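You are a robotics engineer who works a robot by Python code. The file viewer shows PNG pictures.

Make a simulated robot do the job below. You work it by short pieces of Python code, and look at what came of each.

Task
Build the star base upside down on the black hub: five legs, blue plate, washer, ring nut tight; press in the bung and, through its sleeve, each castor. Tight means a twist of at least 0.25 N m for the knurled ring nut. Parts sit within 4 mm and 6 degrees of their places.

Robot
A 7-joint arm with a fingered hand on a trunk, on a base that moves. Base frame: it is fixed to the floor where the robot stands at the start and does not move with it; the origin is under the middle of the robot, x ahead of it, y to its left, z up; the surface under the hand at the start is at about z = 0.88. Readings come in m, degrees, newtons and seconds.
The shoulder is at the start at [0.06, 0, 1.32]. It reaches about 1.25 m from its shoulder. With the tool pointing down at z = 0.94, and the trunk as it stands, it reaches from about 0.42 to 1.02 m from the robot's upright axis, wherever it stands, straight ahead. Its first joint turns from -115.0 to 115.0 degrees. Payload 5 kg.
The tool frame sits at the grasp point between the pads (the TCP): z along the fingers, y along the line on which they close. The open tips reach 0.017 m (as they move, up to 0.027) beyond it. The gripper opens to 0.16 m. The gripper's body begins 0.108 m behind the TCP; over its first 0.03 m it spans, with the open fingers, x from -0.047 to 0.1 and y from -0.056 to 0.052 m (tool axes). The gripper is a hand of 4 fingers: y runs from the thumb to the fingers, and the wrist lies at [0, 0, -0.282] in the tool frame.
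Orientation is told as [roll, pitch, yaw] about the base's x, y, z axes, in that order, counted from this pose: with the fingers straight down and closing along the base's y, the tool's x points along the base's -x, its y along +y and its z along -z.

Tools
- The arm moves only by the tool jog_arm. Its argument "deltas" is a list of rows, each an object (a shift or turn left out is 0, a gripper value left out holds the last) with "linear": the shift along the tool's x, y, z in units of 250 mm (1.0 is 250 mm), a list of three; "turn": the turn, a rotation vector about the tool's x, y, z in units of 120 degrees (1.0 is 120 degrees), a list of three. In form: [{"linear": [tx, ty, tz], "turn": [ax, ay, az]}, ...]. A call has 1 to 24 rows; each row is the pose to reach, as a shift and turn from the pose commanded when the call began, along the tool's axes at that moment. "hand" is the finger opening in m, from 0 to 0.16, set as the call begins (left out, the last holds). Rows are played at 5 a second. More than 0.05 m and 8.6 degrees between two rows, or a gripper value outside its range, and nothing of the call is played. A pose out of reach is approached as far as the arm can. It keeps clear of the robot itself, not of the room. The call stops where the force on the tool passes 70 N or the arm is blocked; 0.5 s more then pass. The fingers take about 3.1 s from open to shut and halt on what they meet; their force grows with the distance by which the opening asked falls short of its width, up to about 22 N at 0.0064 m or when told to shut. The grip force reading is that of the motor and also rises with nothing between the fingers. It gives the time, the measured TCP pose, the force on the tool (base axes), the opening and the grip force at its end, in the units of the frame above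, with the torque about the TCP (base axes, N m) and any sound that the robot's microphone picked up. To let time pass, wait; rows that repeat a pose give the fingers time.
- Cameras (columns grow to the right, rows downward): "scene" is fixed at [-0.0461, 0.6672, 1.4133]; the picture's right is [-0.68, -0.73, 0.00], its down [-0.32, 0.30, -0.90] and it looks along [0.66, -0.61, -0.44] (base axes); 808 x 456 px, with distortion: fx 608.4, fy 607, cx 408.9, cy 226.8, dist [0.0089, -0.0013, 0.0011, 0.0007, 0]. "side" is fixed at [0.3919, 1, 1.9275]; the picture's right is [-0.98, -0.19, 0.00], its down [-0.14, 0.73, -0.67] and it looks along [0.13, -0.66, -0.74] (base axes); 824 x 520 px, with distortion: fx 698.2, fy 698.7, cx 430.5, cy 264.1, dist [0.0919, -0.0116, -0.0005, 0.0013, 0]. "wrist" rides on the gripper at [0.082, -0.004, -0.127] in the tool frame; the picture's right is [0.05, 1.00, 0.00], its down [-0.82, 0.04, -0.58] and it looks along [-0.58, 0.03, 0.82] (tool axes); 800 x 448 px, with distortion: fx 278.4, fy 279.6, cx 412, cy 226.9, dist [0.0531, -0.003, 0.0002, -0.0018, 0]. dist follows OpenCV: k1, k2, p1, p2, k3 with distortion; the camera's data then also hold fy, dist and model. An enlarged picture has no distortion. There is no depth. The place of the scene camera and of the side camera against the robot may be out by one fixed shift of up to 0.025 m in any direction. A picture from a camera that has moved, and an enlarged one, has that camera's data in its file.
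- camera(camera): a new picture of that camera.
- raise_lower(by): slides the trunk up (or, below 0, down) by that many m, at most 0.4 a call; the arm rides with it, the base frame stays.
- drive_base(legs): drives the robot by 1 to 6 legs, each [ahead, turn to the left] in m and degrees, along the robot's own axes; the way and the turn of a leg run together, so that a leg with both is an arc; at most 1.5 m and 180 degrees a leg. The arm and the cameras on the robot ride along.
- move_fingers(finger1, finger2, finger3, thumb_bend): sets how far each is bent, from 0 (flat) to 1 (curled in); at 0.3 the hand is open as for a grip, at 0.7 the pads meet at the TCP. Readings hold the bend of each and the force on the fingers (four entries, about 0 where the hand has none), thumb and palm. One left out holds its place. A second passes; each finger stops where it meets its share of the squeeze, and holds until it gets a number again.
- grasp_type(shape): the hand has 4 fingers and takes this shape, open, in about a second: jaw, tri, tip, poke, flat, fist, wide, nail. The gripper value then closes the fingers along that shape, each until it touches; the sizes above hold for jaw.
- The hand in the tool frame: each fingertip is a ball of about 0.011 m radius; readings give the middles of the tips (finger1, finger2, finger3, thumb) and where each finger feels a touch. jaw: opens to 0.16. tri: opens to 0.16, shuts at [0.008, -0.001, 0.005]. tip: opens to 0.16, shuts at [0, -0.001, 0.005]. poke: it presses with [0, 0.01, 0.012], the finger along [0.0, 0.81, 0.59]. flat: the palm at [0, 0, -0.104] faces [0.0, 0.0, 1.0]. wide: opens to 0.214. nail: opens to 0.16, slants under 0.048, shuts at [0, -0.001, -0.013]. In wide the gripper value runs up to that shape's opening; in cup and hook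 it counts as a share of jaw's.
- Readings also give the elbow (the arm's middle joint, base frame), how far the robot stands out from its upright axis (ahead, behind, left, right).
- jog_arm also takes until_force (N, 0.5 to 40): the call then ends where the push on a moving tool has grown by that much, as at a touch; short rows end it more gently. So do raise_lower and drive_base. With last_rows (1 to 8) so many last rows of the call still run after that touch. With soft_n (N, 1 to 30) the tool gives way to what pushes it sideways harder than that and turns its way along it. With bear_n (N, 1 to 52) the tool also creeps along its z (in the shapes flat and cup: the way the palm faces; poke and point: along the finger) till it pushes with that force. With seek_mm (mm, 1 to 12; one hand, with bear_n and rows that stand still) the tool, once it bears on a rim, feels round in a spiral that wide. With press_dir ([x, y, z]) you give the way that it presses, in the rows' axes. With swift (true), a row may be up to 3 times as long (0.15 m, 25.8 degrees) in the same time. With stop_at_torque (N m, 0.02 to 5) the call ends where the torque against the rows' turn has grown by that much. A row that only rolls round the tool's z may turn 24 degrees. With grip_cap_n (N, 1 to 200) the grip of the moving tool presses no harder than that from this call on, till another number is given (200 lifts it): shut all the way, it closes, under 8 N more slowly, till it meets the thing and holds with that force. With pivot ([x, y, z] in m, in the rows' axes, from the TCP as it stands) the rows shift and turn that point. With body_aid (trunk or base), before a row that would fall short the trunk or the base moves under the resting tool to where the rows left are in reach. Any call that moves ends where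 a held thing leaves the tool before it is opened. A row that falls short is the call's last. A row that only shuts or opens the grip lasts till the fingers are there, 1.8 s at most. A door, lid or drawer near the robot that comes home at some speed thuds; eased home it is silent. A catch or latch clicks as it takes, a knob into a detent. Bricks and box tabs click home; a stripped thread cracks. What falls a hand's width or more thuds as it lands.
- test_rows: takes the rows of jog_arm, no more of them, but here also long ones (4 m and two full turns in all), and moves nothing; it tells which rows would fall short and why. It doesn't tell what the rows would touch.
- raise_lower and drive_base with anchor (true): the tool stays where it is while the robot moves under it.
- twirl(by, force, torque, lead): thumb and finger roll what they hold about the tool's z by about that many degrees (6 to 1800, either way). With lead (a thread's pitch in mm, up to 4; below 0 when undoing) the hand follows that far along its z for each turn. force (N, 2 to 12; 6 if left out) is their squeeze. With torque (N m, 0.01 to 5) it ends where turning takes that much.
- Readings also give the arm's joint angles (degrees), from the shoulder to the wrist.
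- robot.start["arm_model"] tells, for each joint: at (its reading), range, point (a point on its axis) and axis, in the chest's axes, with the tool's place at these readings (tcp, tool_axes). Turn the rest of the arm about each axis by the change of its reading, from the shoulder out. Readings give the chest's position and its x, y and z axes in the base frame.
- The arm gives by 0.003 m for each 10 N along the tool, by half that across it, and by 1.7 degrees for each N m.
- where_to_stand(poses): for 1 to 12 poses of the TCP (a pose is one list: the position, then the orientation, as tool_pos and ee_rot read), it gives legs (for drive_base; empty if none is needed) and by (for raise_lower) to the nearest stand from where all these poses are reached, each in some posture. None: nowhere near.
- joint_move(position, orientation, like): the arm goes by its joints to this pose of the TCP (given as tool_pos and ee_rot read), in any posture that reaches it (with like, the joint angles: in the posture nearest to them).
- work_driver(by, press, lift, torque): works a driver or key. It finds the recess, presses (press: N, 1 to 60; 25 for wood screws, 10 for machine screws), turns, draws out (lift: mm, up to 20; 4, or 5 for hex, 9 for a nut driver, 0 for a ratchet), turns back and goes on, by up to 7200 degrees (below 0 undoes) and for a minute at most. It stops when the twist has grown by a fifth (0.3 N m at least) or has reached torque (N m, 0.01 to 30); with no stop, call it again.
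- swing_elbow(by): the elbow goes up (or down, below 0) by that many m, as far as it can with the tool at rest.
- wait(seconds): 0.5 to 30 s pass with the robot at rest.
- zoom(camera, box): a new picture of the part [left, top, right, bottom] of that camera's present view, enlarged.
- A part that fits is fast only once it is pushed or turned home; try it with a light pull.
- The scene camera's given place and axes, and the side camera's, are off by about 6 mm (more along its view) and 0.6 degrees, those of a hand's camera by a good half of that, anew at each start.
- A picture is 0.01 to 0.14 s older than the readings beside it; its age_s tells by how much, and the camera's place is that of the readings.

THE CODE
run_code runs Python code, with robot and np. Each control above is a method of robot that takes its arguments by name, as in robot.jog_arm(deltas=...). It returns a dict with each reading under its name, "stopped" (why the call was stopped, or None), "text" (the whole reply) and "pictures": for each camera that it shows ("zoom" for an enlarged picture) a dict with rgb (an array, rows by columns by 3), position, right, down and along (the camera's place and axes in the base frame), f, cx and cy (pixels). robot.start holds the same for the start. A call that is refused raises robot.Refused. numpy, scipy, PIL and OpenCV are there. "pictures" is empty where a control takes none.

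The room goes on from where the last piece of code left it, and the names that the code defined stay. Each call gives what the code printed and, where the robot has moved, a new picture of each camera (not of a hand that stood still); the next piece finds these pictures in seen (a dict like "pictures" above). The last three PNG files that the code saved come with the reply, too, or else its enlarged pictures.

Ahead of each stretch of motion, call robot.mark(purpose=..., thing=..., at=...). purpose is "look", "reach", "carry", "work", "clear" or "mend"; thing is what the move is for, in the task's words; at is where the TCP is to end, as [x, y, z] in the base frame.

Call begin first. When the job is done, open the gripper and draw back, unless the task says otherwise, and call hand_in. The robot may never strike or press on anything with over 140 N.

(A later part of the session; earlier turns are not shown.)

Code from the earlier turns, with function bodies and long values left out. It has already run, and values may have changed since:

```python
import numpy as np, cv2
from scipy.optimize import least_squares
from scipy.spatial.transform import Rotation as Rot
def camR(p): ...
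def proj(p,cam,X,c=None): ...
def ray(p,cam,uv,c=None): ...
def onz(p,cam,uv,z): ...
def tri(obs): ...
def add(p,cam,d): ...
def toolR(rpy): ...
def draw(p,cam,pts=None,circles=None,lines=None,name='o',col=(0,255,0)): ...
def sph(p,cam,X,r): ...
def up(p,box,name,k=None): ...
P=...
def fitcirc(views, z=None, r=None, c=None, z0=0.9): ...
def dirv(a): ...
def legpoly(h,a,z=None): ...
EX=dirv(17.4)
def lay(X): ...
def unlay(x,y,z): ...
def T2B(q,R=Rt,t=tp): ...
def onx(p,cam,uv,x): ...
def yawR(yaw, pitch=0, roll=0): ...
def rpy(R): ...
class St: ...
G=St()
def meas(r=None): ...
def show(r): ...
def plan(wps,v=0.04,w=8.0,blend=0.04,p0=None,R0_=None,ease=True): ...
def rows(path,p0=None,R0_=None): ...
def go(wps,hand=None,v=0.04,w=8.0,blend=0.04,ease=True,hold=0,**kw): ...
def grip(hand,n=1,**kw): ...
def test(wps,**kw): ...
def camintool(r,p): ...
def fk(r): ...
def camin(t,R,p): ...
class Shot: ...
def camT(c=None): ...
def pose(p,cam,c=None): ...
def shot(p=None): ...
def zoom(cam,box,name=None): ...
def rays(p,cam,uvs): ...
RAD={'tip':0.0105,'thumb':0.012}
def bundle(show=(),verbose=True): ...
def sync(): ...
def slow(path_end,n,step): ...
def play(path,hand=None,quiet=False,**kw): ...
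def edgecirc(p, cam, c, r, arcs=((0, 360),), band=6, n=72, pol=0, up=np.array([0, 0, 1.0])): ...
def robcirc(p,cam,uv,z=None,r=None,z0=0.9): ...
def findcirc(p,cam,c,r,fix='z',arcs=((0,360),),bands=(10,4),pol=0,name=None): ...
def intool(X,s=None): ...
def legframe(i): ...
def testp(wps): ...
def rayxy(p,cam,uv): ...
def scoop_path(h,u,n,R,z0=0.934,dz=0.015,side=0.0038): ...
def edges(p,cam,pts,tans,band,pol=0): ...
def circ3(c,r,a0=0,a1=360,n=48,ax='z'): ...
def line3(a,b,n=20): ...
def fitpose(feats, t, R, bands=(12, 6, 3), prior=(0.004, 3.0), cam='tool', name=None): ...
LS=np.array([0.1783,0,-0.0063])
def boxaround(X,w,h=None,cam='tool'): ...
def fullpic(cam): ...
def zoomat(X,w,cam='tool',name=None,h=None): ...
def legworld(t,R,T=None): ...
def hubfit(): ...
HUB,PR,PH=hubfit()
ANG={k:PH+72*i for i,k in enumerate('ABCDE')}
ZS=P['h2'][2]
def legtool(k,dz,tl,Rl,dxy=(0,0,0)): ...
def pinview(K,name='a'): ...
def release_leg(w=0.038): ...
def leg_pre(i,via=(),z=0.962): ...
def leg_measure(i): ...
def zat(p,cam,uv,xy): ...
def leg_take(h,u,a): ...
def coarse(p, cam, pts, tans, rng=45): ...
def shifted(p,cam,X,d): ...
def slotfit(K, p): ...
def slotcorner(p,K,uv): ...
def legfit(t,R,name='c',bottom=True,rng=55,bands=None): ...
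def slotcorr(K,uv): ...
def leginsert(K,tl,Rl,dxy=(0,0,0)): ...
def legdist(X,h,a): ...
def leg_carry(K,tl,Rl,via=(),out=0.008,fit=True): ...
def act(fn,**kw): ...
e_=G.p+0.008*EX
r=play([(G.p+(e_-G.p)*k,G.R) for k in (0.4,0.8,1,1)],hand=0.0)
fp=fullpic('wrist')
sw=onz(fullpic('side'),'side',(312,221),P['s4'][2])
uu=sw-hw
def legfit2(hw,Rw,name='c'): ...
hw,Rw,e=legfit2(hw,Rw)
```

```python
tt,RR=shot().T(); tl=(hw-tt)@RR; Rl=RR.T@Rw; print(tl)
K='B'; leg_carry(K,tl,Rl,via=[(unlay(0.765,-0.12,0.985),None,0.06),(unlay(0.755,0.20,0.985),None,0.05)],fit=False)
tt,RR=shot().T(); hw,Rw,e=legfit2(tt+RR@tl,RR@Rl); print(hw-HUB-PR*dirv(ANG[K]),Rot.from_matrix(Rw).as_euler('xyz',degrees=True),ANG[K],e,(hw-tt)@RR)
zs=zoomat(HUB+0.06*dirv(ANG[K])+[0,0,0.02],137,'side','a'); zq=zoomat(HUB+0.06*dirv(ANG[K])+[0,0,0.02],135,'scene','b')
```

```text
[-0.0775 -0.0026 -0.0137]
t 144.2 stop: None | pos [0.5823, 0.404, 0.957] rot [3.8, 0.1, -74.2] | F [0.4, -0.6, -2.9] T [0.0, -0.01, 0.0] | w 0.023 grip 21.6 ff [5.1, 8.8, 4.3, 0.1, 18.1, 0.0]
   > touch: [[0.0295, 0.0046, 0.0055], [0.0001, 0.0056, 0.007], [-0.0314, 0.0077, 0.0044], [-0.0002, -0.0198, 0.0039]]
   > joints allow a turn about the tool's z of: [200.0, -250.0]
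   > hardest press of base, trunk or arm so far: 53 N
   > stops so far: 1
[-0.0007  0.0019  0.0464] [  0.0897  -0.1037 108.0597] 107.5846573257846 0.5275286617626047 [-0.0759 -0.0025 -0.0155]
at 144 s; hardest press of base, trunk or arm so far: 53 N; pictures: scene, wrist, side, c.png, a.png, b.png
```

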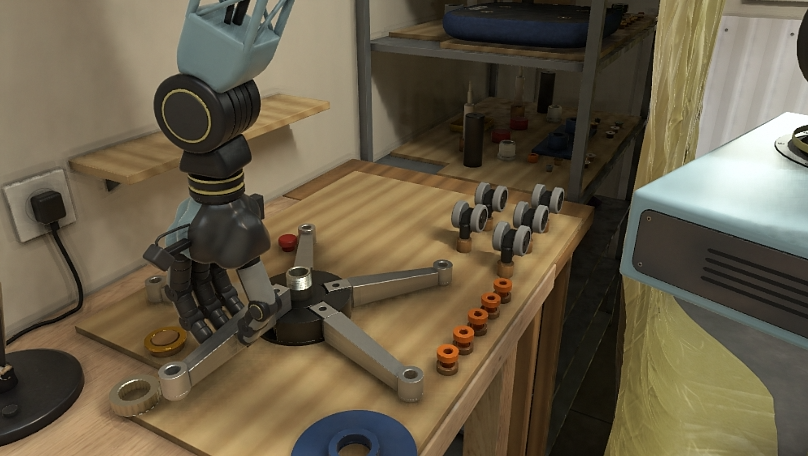

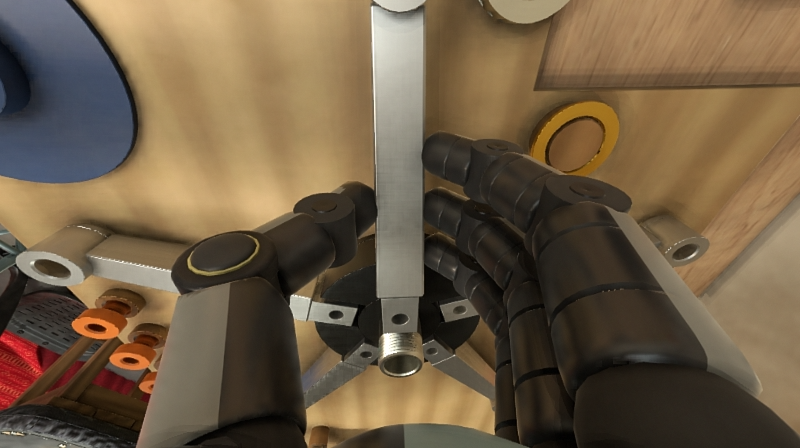

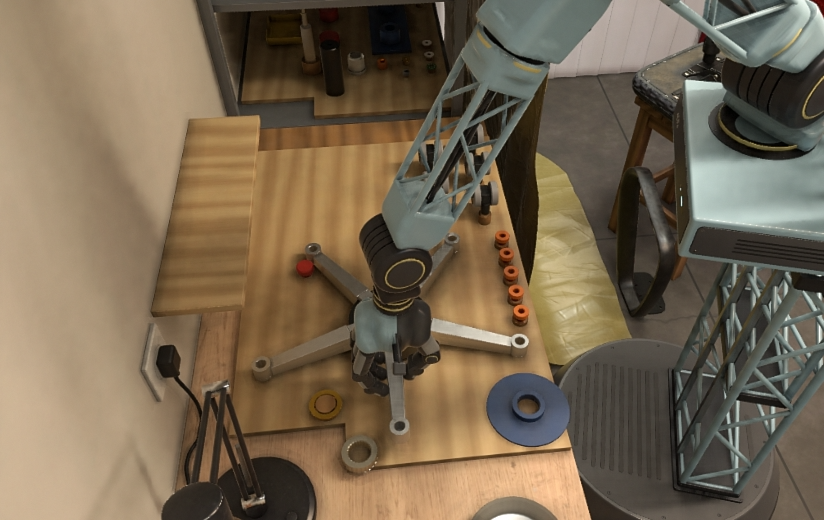

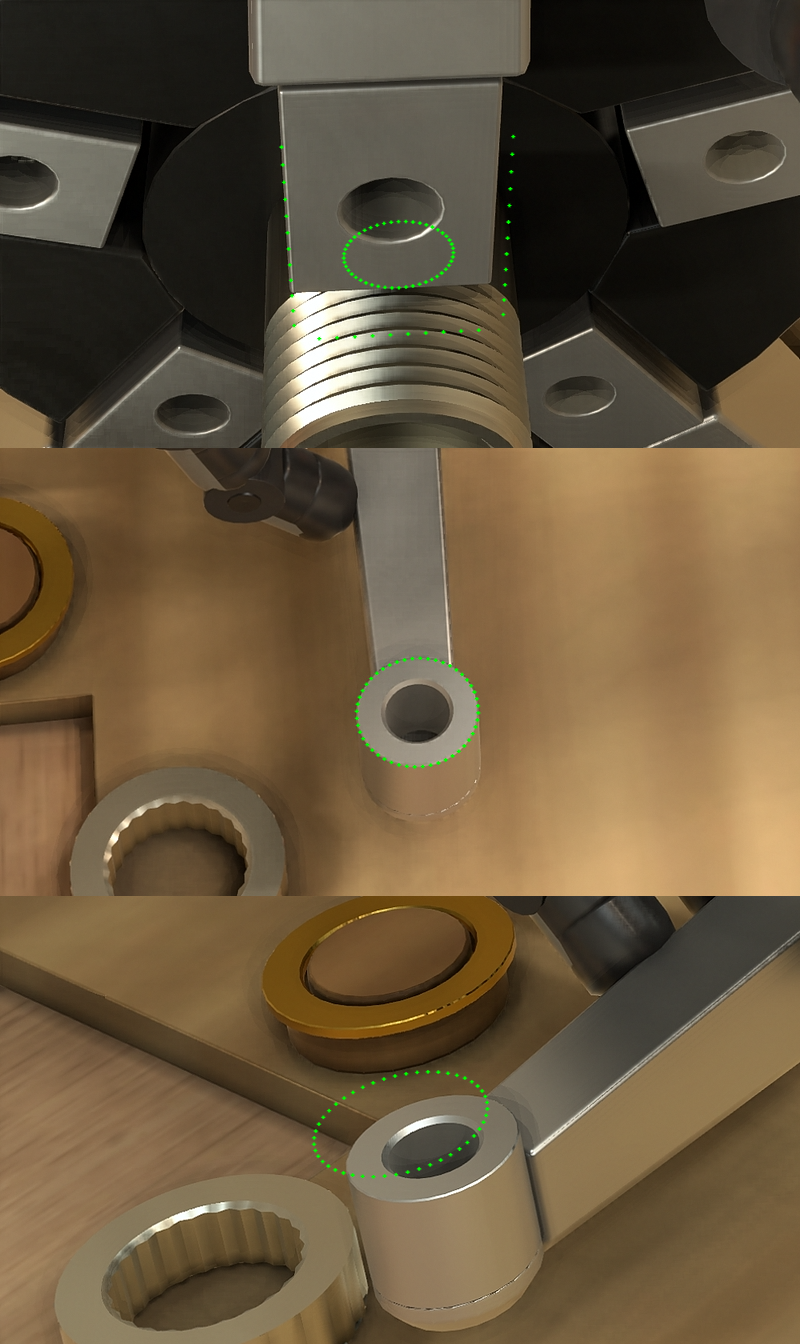

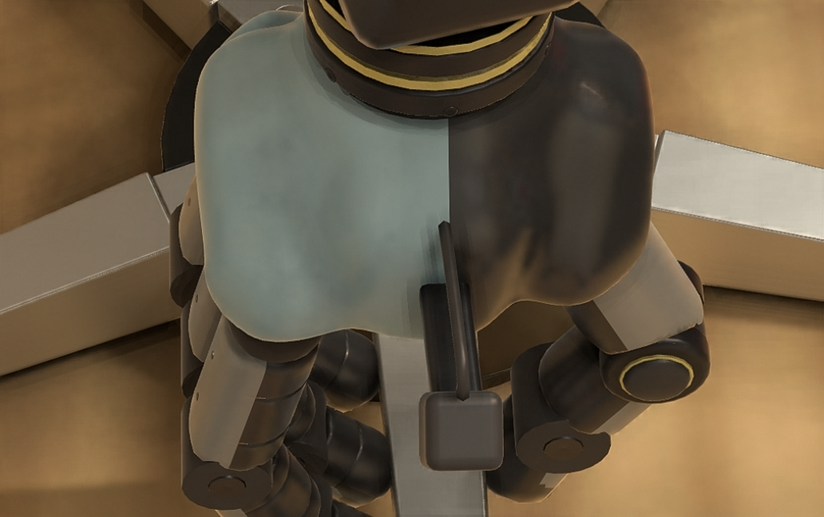

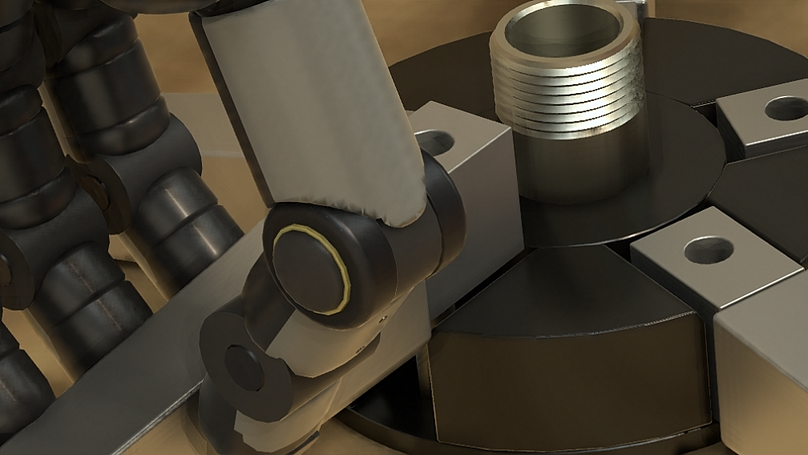

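```python
pa=zoomat(tt+RR@(tl+Rl@[0.004,0,0]),135,'wrist'); ps=zoomat(tt+RR@(tl+Rl@LS),137,'side'); pc=zoomat(tt+RR@(tl+Rl@LS),135,'scene')
pp=zoomat(P['post']+[0,0,-0.01],135,'wrist')
c_,r_,uv_=findcirc(pp,'wrist',P['post'],0.0138,bands=(14,6,3),name='a'); print('post',c_,r_,P['post'])
def ptsfit(obs,t,R):
    def res(v):
        RRw=R@Rot.from_rotvec(v[3:]).as_matrix(); return np.concatenate([proj(p,c,t+v[:3]+RRw@np.array(X))[0]-np.array(uv) for p,c,X,uv in obs]+[v/0.1])
    s=least_squares(res,np.zeros(6),x_scale=1e-3); print(np.round(s.fun[:-6],1)); return t+s.x[:3],R@Rot.from_rotvec(s.x[3:]).as_matrix()
d=c_-P['post']; print('shot error',d); shot().d[:3]-=np.r_[d[:2],0]
obs=[(pa,'wrist',[0,0,0],(390,210)),(pa,'wrist',[-0.0148,0.0117,0],(291,292)),(pa,'wrist',[-0.0148,-0.0117,0],(492,285)),
     (zq,'scene',[-0.0148,-0.0117,0],(432,100)),(zq,'scene',[-0.0148,0.0117,0],(511,127)),(zq,'scene',[-0.0148,0.0117,-0.0335],(524,249)),(pc,'scene',LS,(433,252)),(ps,'side',LS,(417,264))]
hw,Rw=ptsfit(obs,hw,Rw); print(hw-HUB-PR*dirv(ANG[K]),Rot.from_matrix(Rw).as_euler('xyz',degrees=True))
hw,Rw,e=legfit2(hw,Rw); tt,RR=shot().T(); print(hw-HUB-PR*dirv(ANG[K]),Rot.from_matrix(Rw).as_euler('xyz',degrees=True),ANG[K],e,(hw-tt)@RR)
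```

```text
post [0.6162 0.277  0.9679] 0.01395170183744568 [0.616  0.2761 0.9679]
shot error [0.0002 0.001  0.    ]
[ 1.2  1.2  1.5  1.  -2.1 -0.  -0.3  1.   0.9  1.  -0.9  1.7 -0.5  0.5  0.5  0.2]
[-0.     -0.0034  0.0377] [ -0.4472   0.1975 107.8396]
[ 0.0001 -0.0034  0.0375] [  0.0275   0.0191 107.8041] 107.5846573257846 0.4854674746616958 [-0.0803 -0.0033 -0.0067]
at 144 s; hardest press of base, trunk or arm so far: 53 N; pictures: a.png, c.png
```

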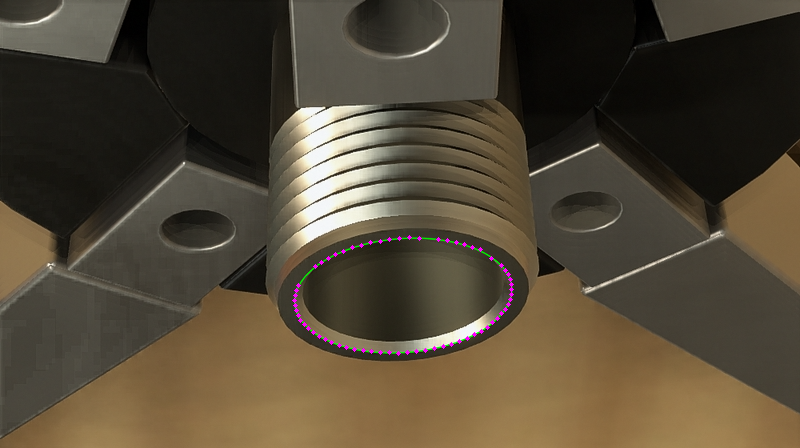

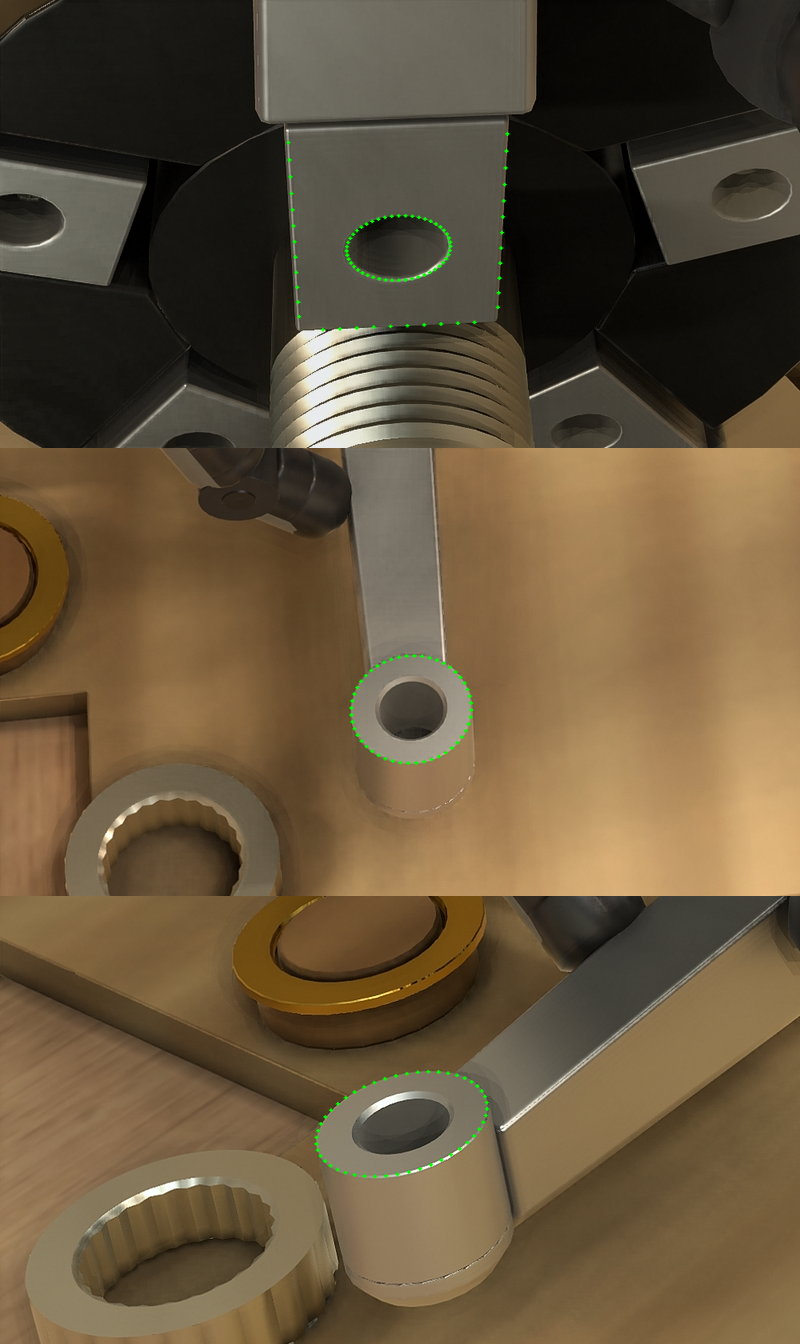

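```python
tl=(hw-tt)@RR; Rl=RR.T@Rw; sync()
pv,Rv=legtool(K,0.0325,tl,Rl,0.0003*dirv(ANG[K])); print(pv-G.p)
robot.mark(purpose='carry',thing='leg',at=legtool(K,0,tl,Rl)[0].tolist())
r=play([(G.p+0.5*(pv-G.p)+[0,0,0.0007],G.R),(pv+[0,0,0.0007],G.R),(pv,G.R)])
pp=zoomat(P['post']+[0,0,-0.01],135,'wrist')
c_,r_,uv_=findcirc(pp,'wrist',P['post'],0.0138,bands=(14,6,3),name='a'); d=c_-P['post']; print('shot error',d,r_); shot().d[:3]-=np.r_[d[:2],0]
tt,RR=shot().T(); hw,Rw,e=legfit2(tt+RR@tl,RR@Rl); print(hw-HUB-PR*dirv(ANG[K]),Rot.from_matrix(Rw).as_euler('xyz',degrees=True),ANG[K],e,(hw-tt)@RR)
```

```text
[0.0001 0.0038 0.0011]
t 145.1 stop: None | pos [0.5819, 0.4083, 0.9581] rot [3.8, 0.1, -74.2] | F [-0.8, 0.4, -2.9] T [0.02, -0.02, 0.0] | w 0.023 grip 22.1 ff [4.8, 9.2, 4.1, 0.1, 18.3, 0.0]
   > touch: [[0.0298, 0.0051, 0.0046], [-0.0001, 0.0064, 0.0062], [-0.0314, 0.0076, 0.0044], [0.0005, -0.02, 0.0042]]
   > joints allow a turn about the tool's z of: [200.0, -250.0]
   > hardest press of base, trunk or arm so far: 53 N
   > stops so far: 1
shot error [0.0004 0.0008 0.    ] 0.015143505089947898
[0.0003 0.0007 0.0386] [ -0.4903   0.1009 107.9388] 107.5846573257846 0.5399774432798579 [-0.0806 -0.0033 -0.0062]
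at 145 s; hardest press of base, trunk or arm so far: 53 N; pictures: scene, wrist, side, a.png, c.png
```

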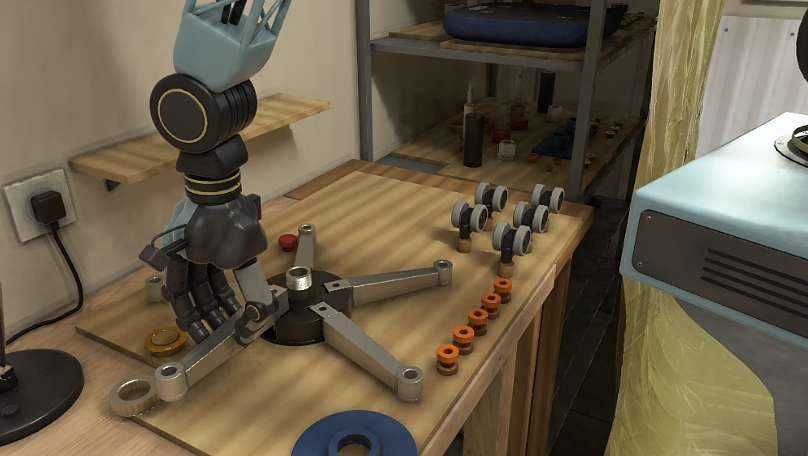

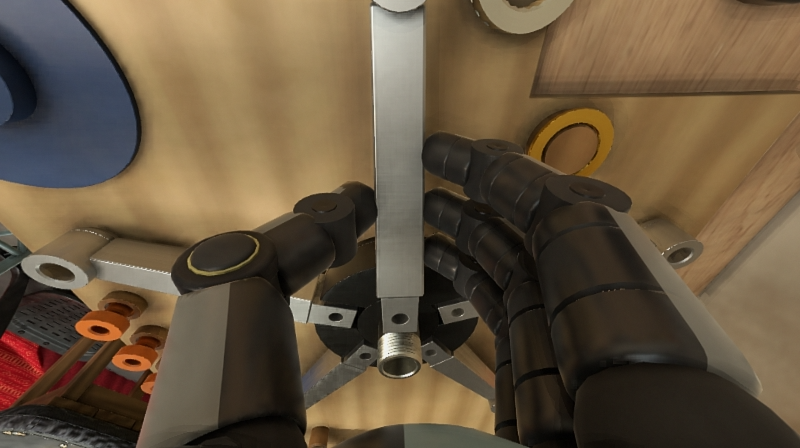

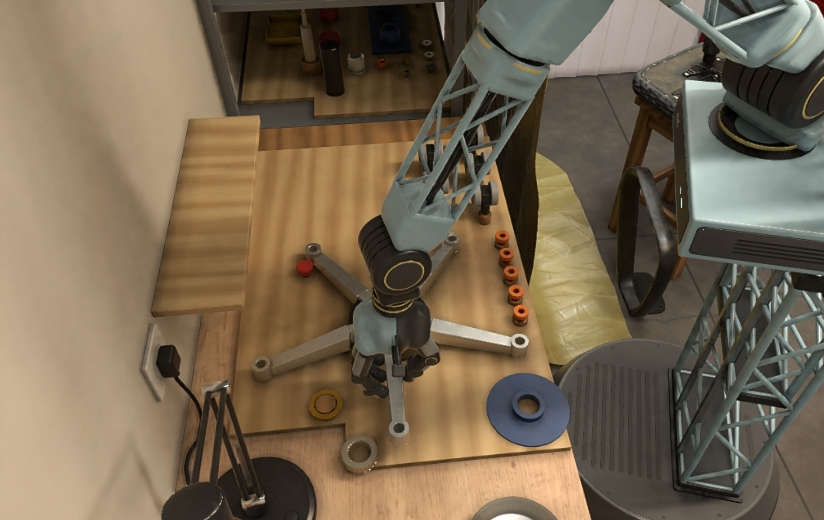

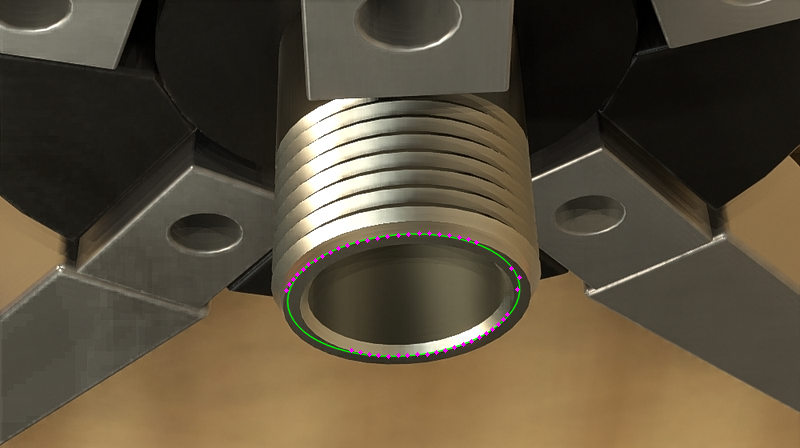

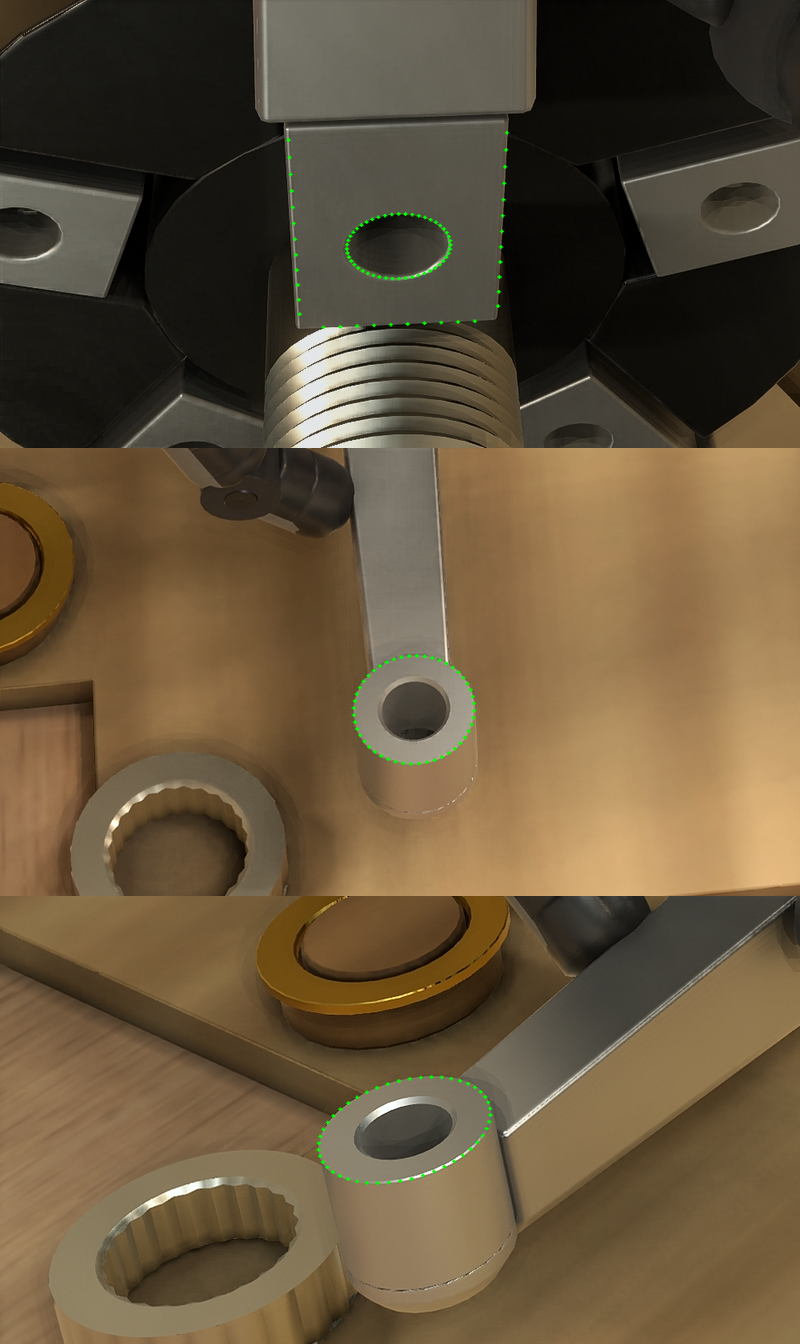

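```python
tl=(hw-tt)@RR; Rl=RR.T@Rw
r=leginsert(K,tl,Rl)
tt,RR=shot().T(); hw,Rw,e=legfit2(tt+RR@tl,RR@Rl); print(hw-HUB-PR*dirv(ANG[K]),hw,Rot.from_matrix(Rw).as_euler('xyz',degrees=True),ANG[K],e,(hw-tt)@RR)
```

```text
t 148.2 stop: stopped in row 13: the force on the tool changed by as much as was asked; the commanded pose now lies on the row's line, as far along as the tool got | pos [0.5833, 0.4082, 0.9271] rot [3.4, 0.4, -74.8] | F [-1.4, -0.4, -2.4] T [-0.02, 0.01, 0.02] | w 0.0227 grip 21.7 ff [5.0, 9.8, 4.4, 0.1, 19.3, 0.0]
   > touch: [[0.0304, 0.0042, 0.0053], [0.0002, 0.0059, 0.0058], [-0.0312, 0.0082, 0.0049], [-0.0002, -0.0202, 0.0042]]
   > joints allow a turn about the tool's z of: [200.0, -250.0]
   > hardest press of base, trunk or arm so far: 53 N
   > stops so far: 1
   > stopped in row 13: the force on the tool changed by as much as was asked; the commanded pose now lies on the row's line, as far along as the tool got
above seat by [0.0019 0.0007 0.0002]
[0.0013 0.0009 0.0061] [0.6014 0.328  0.9319] [ -0.9154  -0.2312 107.6885] 107.5846573257846 0.5101710473054174 [-0.0807 -0.0035 -0.0063]
at 148 s; hardest press of base, trunk or arm so far: 53 N; pictures: scene, wrist, side, c.png
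```

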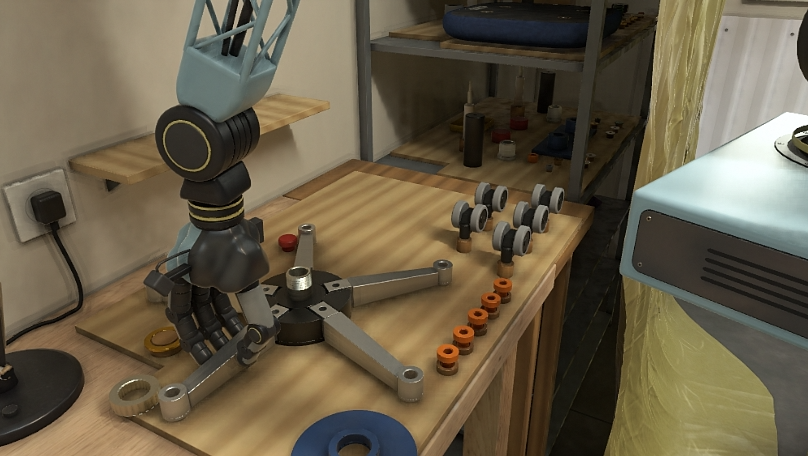

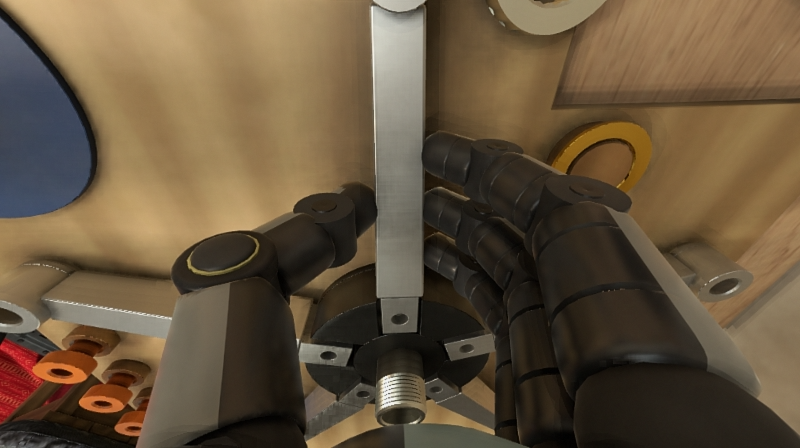

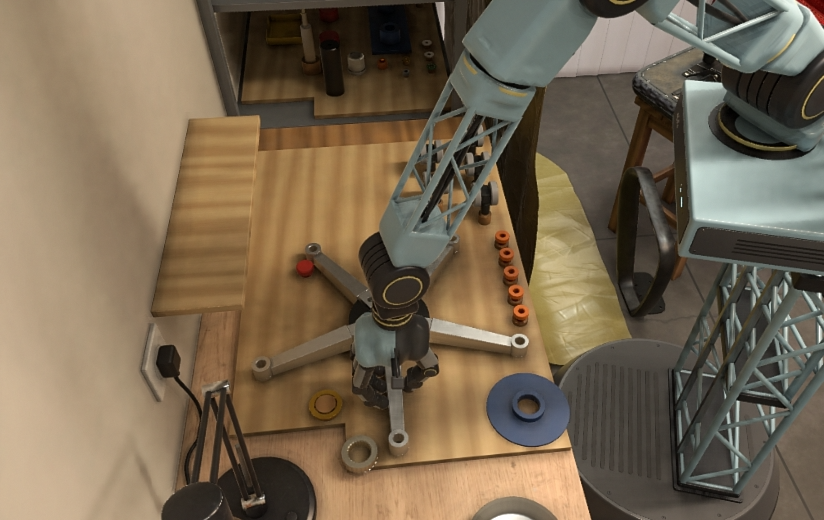

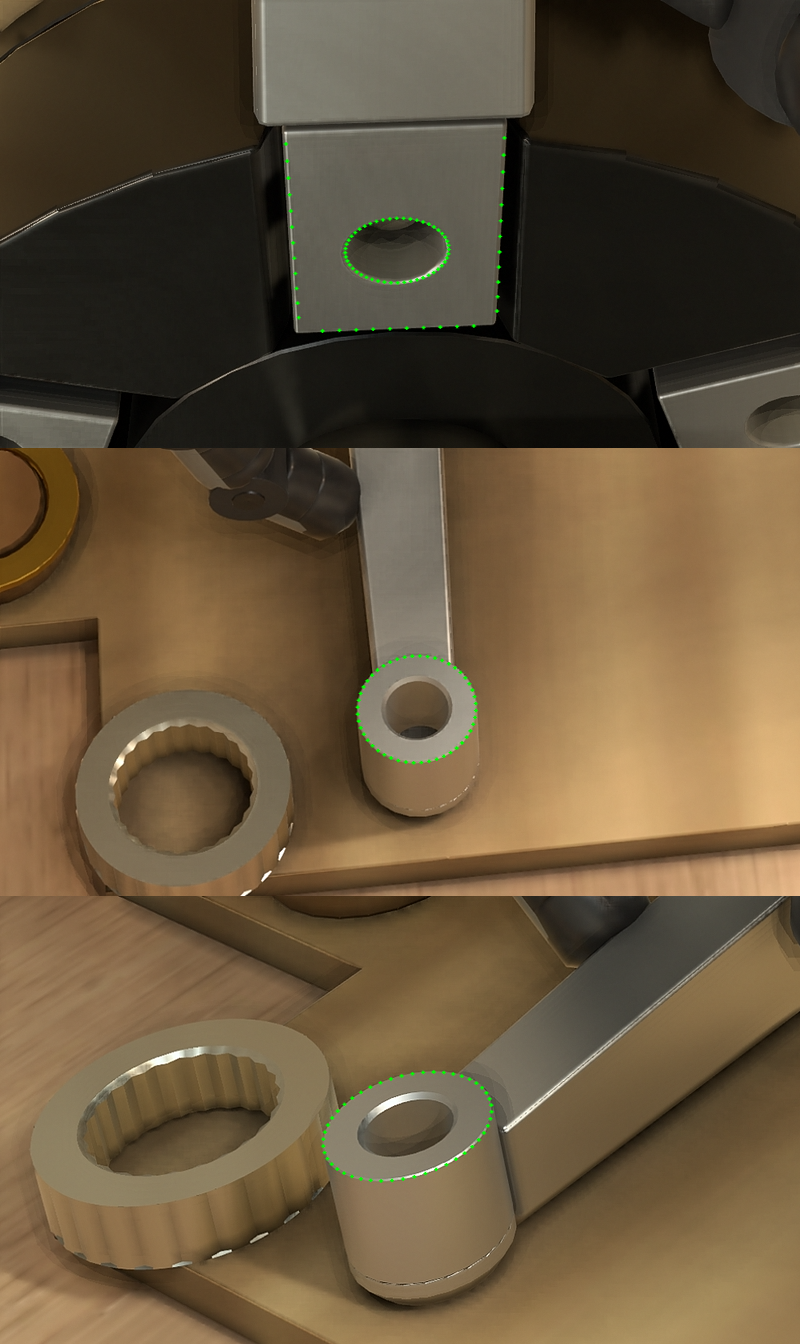

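```python
sync(); release_leg(0.040)
Rk=yawR(-72.6,0,-9.5); PP=P['plateP'].copy()
gp=np.r_[PP[:2],0.9042]-0.0202*EX; pre=gp+[0,0,0.04]; print(lay(gp))
testp([(np.r_[G.p[:2],0.985],G.R),(pre+[0,0,0.03],Rk),(gp,Rk)])
robot.mark(purpose='reach',thing='blue plate',at=gp.tolist())
r=go([(np.r_[G.p[:2],0.982],None,0.025),(pre+[0,0,0.03],Rk,0.02),(pre,Rk)],hand=0.106)
print(r['fingertips'],r['elbow'],r['joint angles'])
w8=zoomat(PP,330,'wrist')
c1,r1,uv1=findcirc(w8,'wrist',PP,RAD['plate'],bands=(16,8,4),name='c'); print(lay(c1),r1,lay(PP))
```

```text
t 150.2 stop: None | pos [0.5831, 0.4083, 0.9271] rot [3.4, 0.5, -74.8] | F [-0.3, -0.3, -0.5] T [0.01, -0.03, 0.03] | w 0.0406 grip 0.1 ff [0.1, 0.0, 0.1, 0.0, 0.0, 0.0]
   > mean force: [0.3, 0.01, 0.23]
   > joints allow a turn about the tool's z of: [200.0, -250.0]
   > hardest press of base, trunk or arm so far: 53 N
   > stops so far: 1
[0.4355 0.2628 0.9042]
every row is in reach
fingertips at the last pose, as now bent (base frame): [[0.356, 0.42, 0.903], [0.365, 0.391, 0.903], [0.375, 0.363, 0.902], [0.306, 0.373, 0.895]]
t 152.7 stop: None | pos [0.3322, 0.3812, 0.9439] rot [9.5, 0.0, -72.7] | F [-0.3, 0.0, -0.7] T [0.02, -0.02, 0.06] | w 0.1028 grip 0.0 ff [0.1, 0.1, 0.0, 0.1, 0.1, 0.1]
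   > joints allow a turn about the tool's z of: [220.0, -300.0]
   > hardest press of base, trunk or arm so far: 53 N
   > stops so far: 1
[[0.0297, 0.0625, 0.0063], [0.0003, 0.0635, 0.007], [-0.0301, 0.064, 0.007], [0.0003, -0.0648, 0.0042]] [0.208, 0.321, 1.6736] [-66.1, 40.0, -8.8, 135.7, 13.7, -2.6, 28.6]
[0.4557 0.2633 0.8957] 0.06777697734929881 [0.4557 0.2628 0.8957]
at 153 s; hardest press of base, trunk or arm so far: 53 N; pictures: scene, wrist, side, c.png
```

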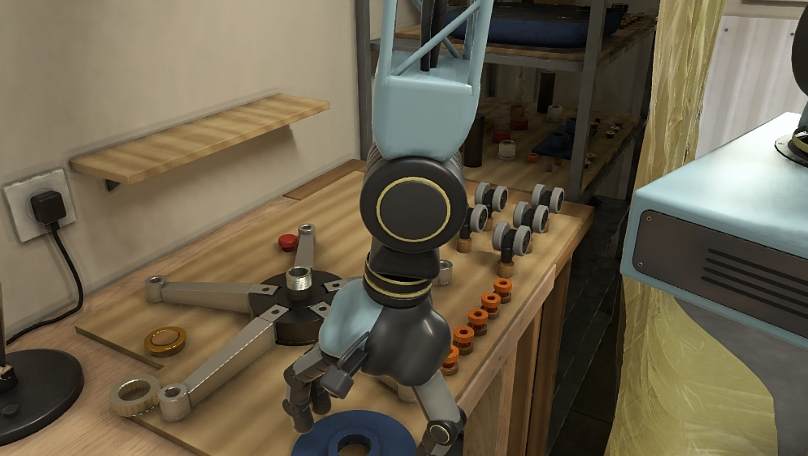

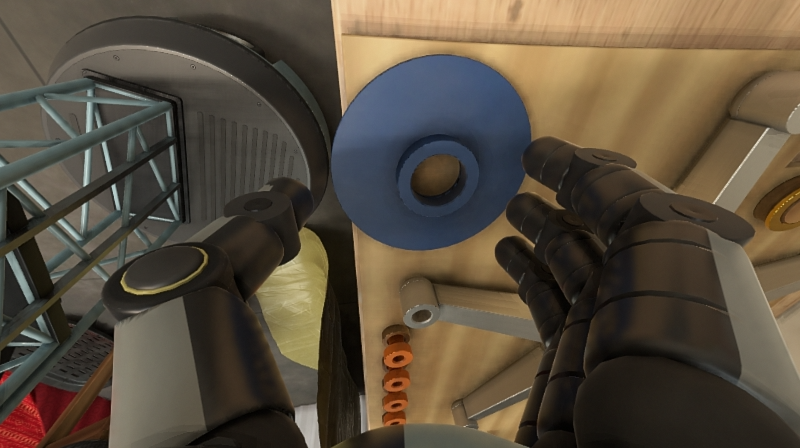

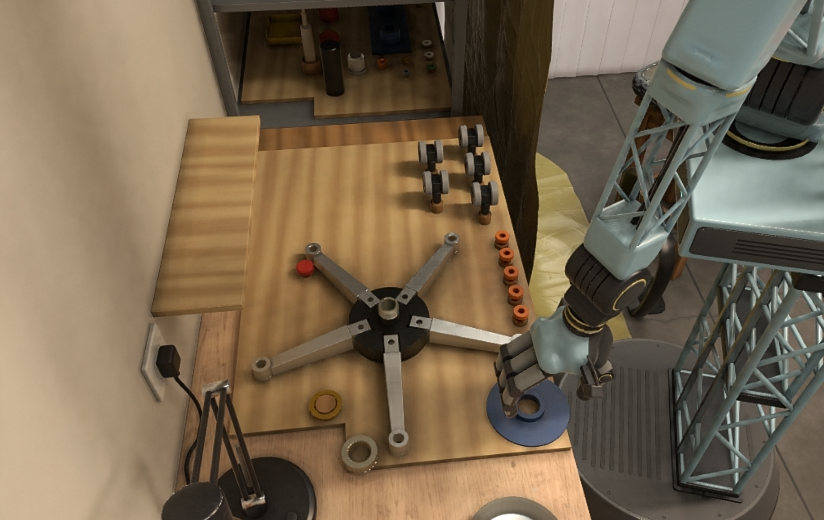

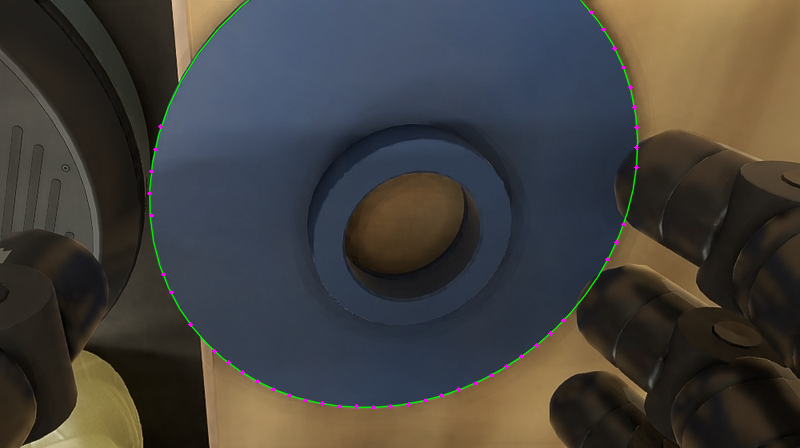

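```python
sync(); gp=np.r_[c1[:2],0.9032]-0.0202*EX
path=plan([(gp+[0,0,0.022],Rk),(gp+[0,0,0.003],Rk)],v=0.012,blend=0.01); path+=slow(path[-1],7,0.001)
r=play(path,until_force=2.5); print(r['fingertips'])
w8=zoomat(c1,330,'wrist')
c2,r2,uv1=findcirc(w8,'wrist',c1,RAD['plate'],fix='r',bands=(16,8,4),name='c'); print(lay(c2),intool(c2))
tt,RR=shot().T(); print([np.round((lay(tt+RR@np.array(f))-lay(c2))*1000,1) for f in r['fingertips']])
zs=zoomat(c2,137,'side','a')
```

```text
t 156.0 stop: stopped in row 11: the force on the tool changed by as much as was asked; the commanded pose now lies on the row's line, as far along as the tool got | pos [0.34, 0.3845, 0.9042] rot [9.5, 0.0, -72.7] | F [-0.7, 1.3, 1.8] T [-0.03, -0.05, 0.03] | w 0.1028 grip 0.1 ff [0.0, 0.1, 0.8, 0.0, 0.0, 0.0]
   > touch: [-, -, [-0.0333, 0.0674, 0.0191], -]
   > joints allow a turn about the tool's z of: [220.0, -270.0]
   > hardest press of base, trunk or arm so far: 53 N
   > stops so far: 1
   > stopped in row 11: the force on the tool changed by as much as was asked; the commanded pose now lies on the row's line, as far along as the tool got
[[0.0297, 0.0625, 0.0063], [0.0002, 0.0624, 0.0058], [-0.0301, 0.064, 0.007], [0.0003, -0.0648, 0.0042]]
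[0.4558 0.2638 0.8956] [-0.0003  0.0162  0.0103]
[array([45. , 29.9, 11.6]), array([44.8,  0.4, 12.1]), array([ 46.6, -29.9,  11.1]), array([-80.9,   0.6,  -7.3])]
at 156 s; hardest press of base, trunk or arm so far: 53 N; pictures: scene, wrist, side, c.png, a.png
```

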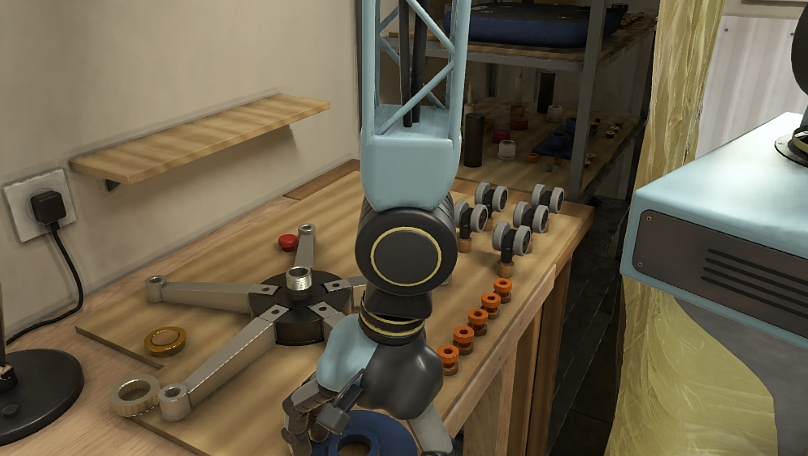

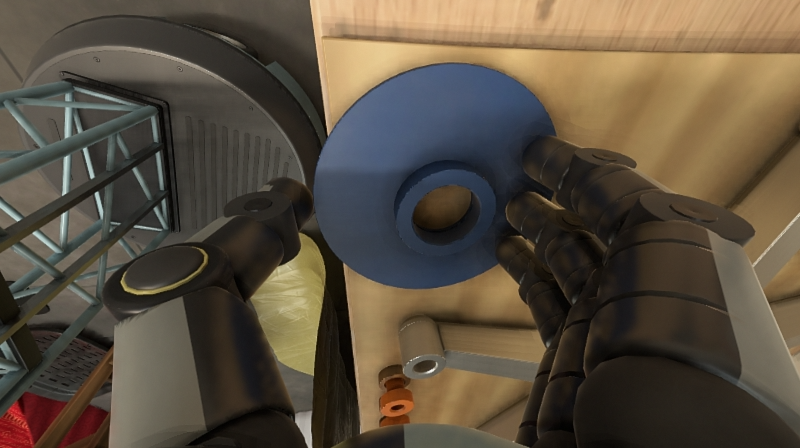

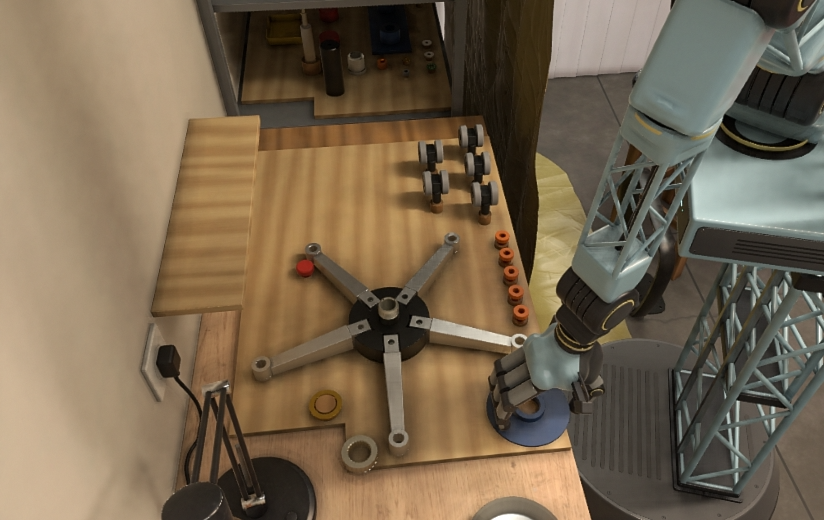

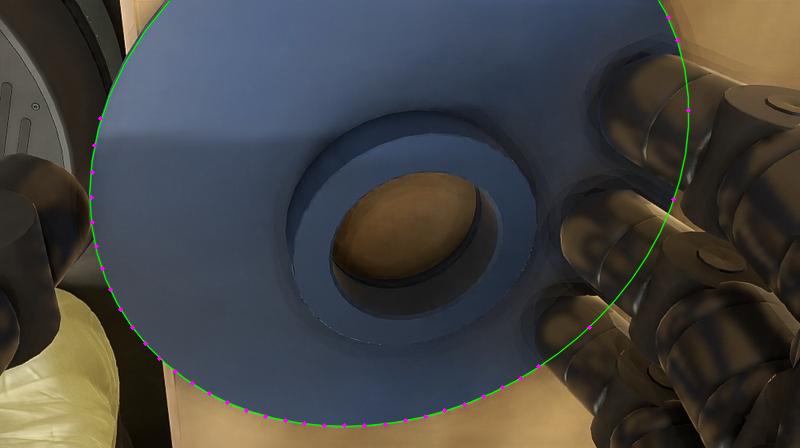

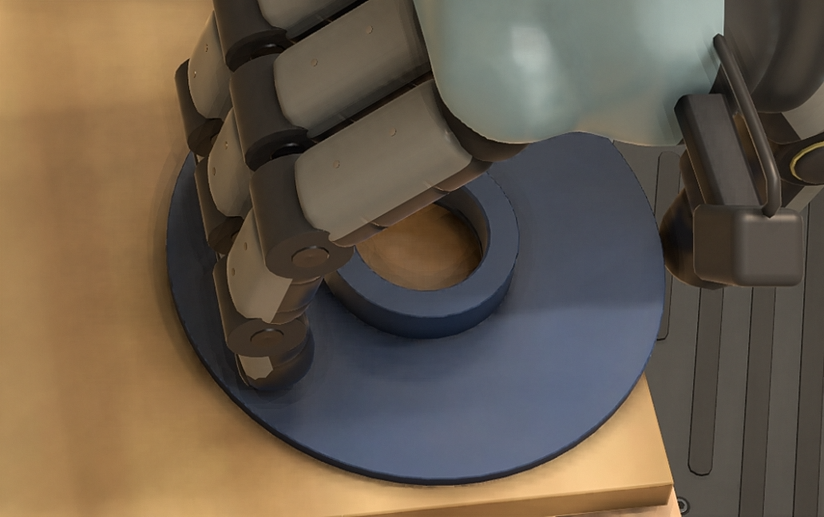

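```python
sync(); e_=G.p-0.0027*EX+[0,0,0.0008]
robot.mark(purpose='reach',thing='blue plate',at=e_.tolist())
r=play([(e_,Rk)]*4,hand=0.083); print(r['fingertips'])
def platefit(c0,name='c'):
    w8=zoomat(c0-0.01*G.R[:,0]*-1,420,'wrist')
    F=[(w8,circ3([0,0,0],RAD['plate'],n=90),'wrist'),(w8,circ3([0,0,0.0124],RAD['boss'],n=48),'wrist')]
    return w8,F
w8,F=platefit(c2)
c3,R3,e=fitpose(F,c2,np.eye(3),bands=(14,8,4,3),prior=(0.004,0.004,0.002,3,3,0.01),name='c'); print(lay(c3),Rot.from_matrix(R3).as_euler('xyz',degrees=True),e)
tt,RR=shot().T(); print([np.round((lay(tt+RR@np.array(f))-lay(c3))*1000,1) for f in r['fingertips']])
```

```text
t 157.3 stop: None | pos [0.3358, 0.3813, 0.9042] rot [10.2, 0.2, -72.6] | F [-2.7, -0.6, 5.6] T [0.12, -0.51, -0.02] | w 0.083 grip 13.1 ff [5.6, 9.3, 5.9, 0.0, 16.4, 0.0]
   > mean force: [-1.01, -0.54, 3.47]
   > touch: [[0.0285, 0.0466, 0.0183], [0.0009, 0.0468, 0.0059], [-0.0319, 0.0473, 0.0191], [-0.0015, -0.0462, 0.0046]]
   > joints allow a turn about the tool's z of: [220.0, -260.0]
   > hardest press of base, trunk or arm so far: 53 N
   > stops so far: 1
[[0.0298, 0.0472, 0.0055], [0.0007, 0.0549, 0.0066], [-0.0307, 0.0472, 0.0066], [0.0007, -0.056, 0.0051]]
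[0.4553 0.2643 0.8958] [-0.1653 -0.0308  0.    ] 0.32998183034108564
[array([26.5, 28.7, 12.7]), array([34.2, -0.4, 12.8]), array([ 26.6, -31.7,  11.3]), array([-75.2,  -0.3,  -5.3])]
at 157 s; hardest press of base, trunk or arm so far: 53 N; pictures: scene, wrist, side, c.png
```

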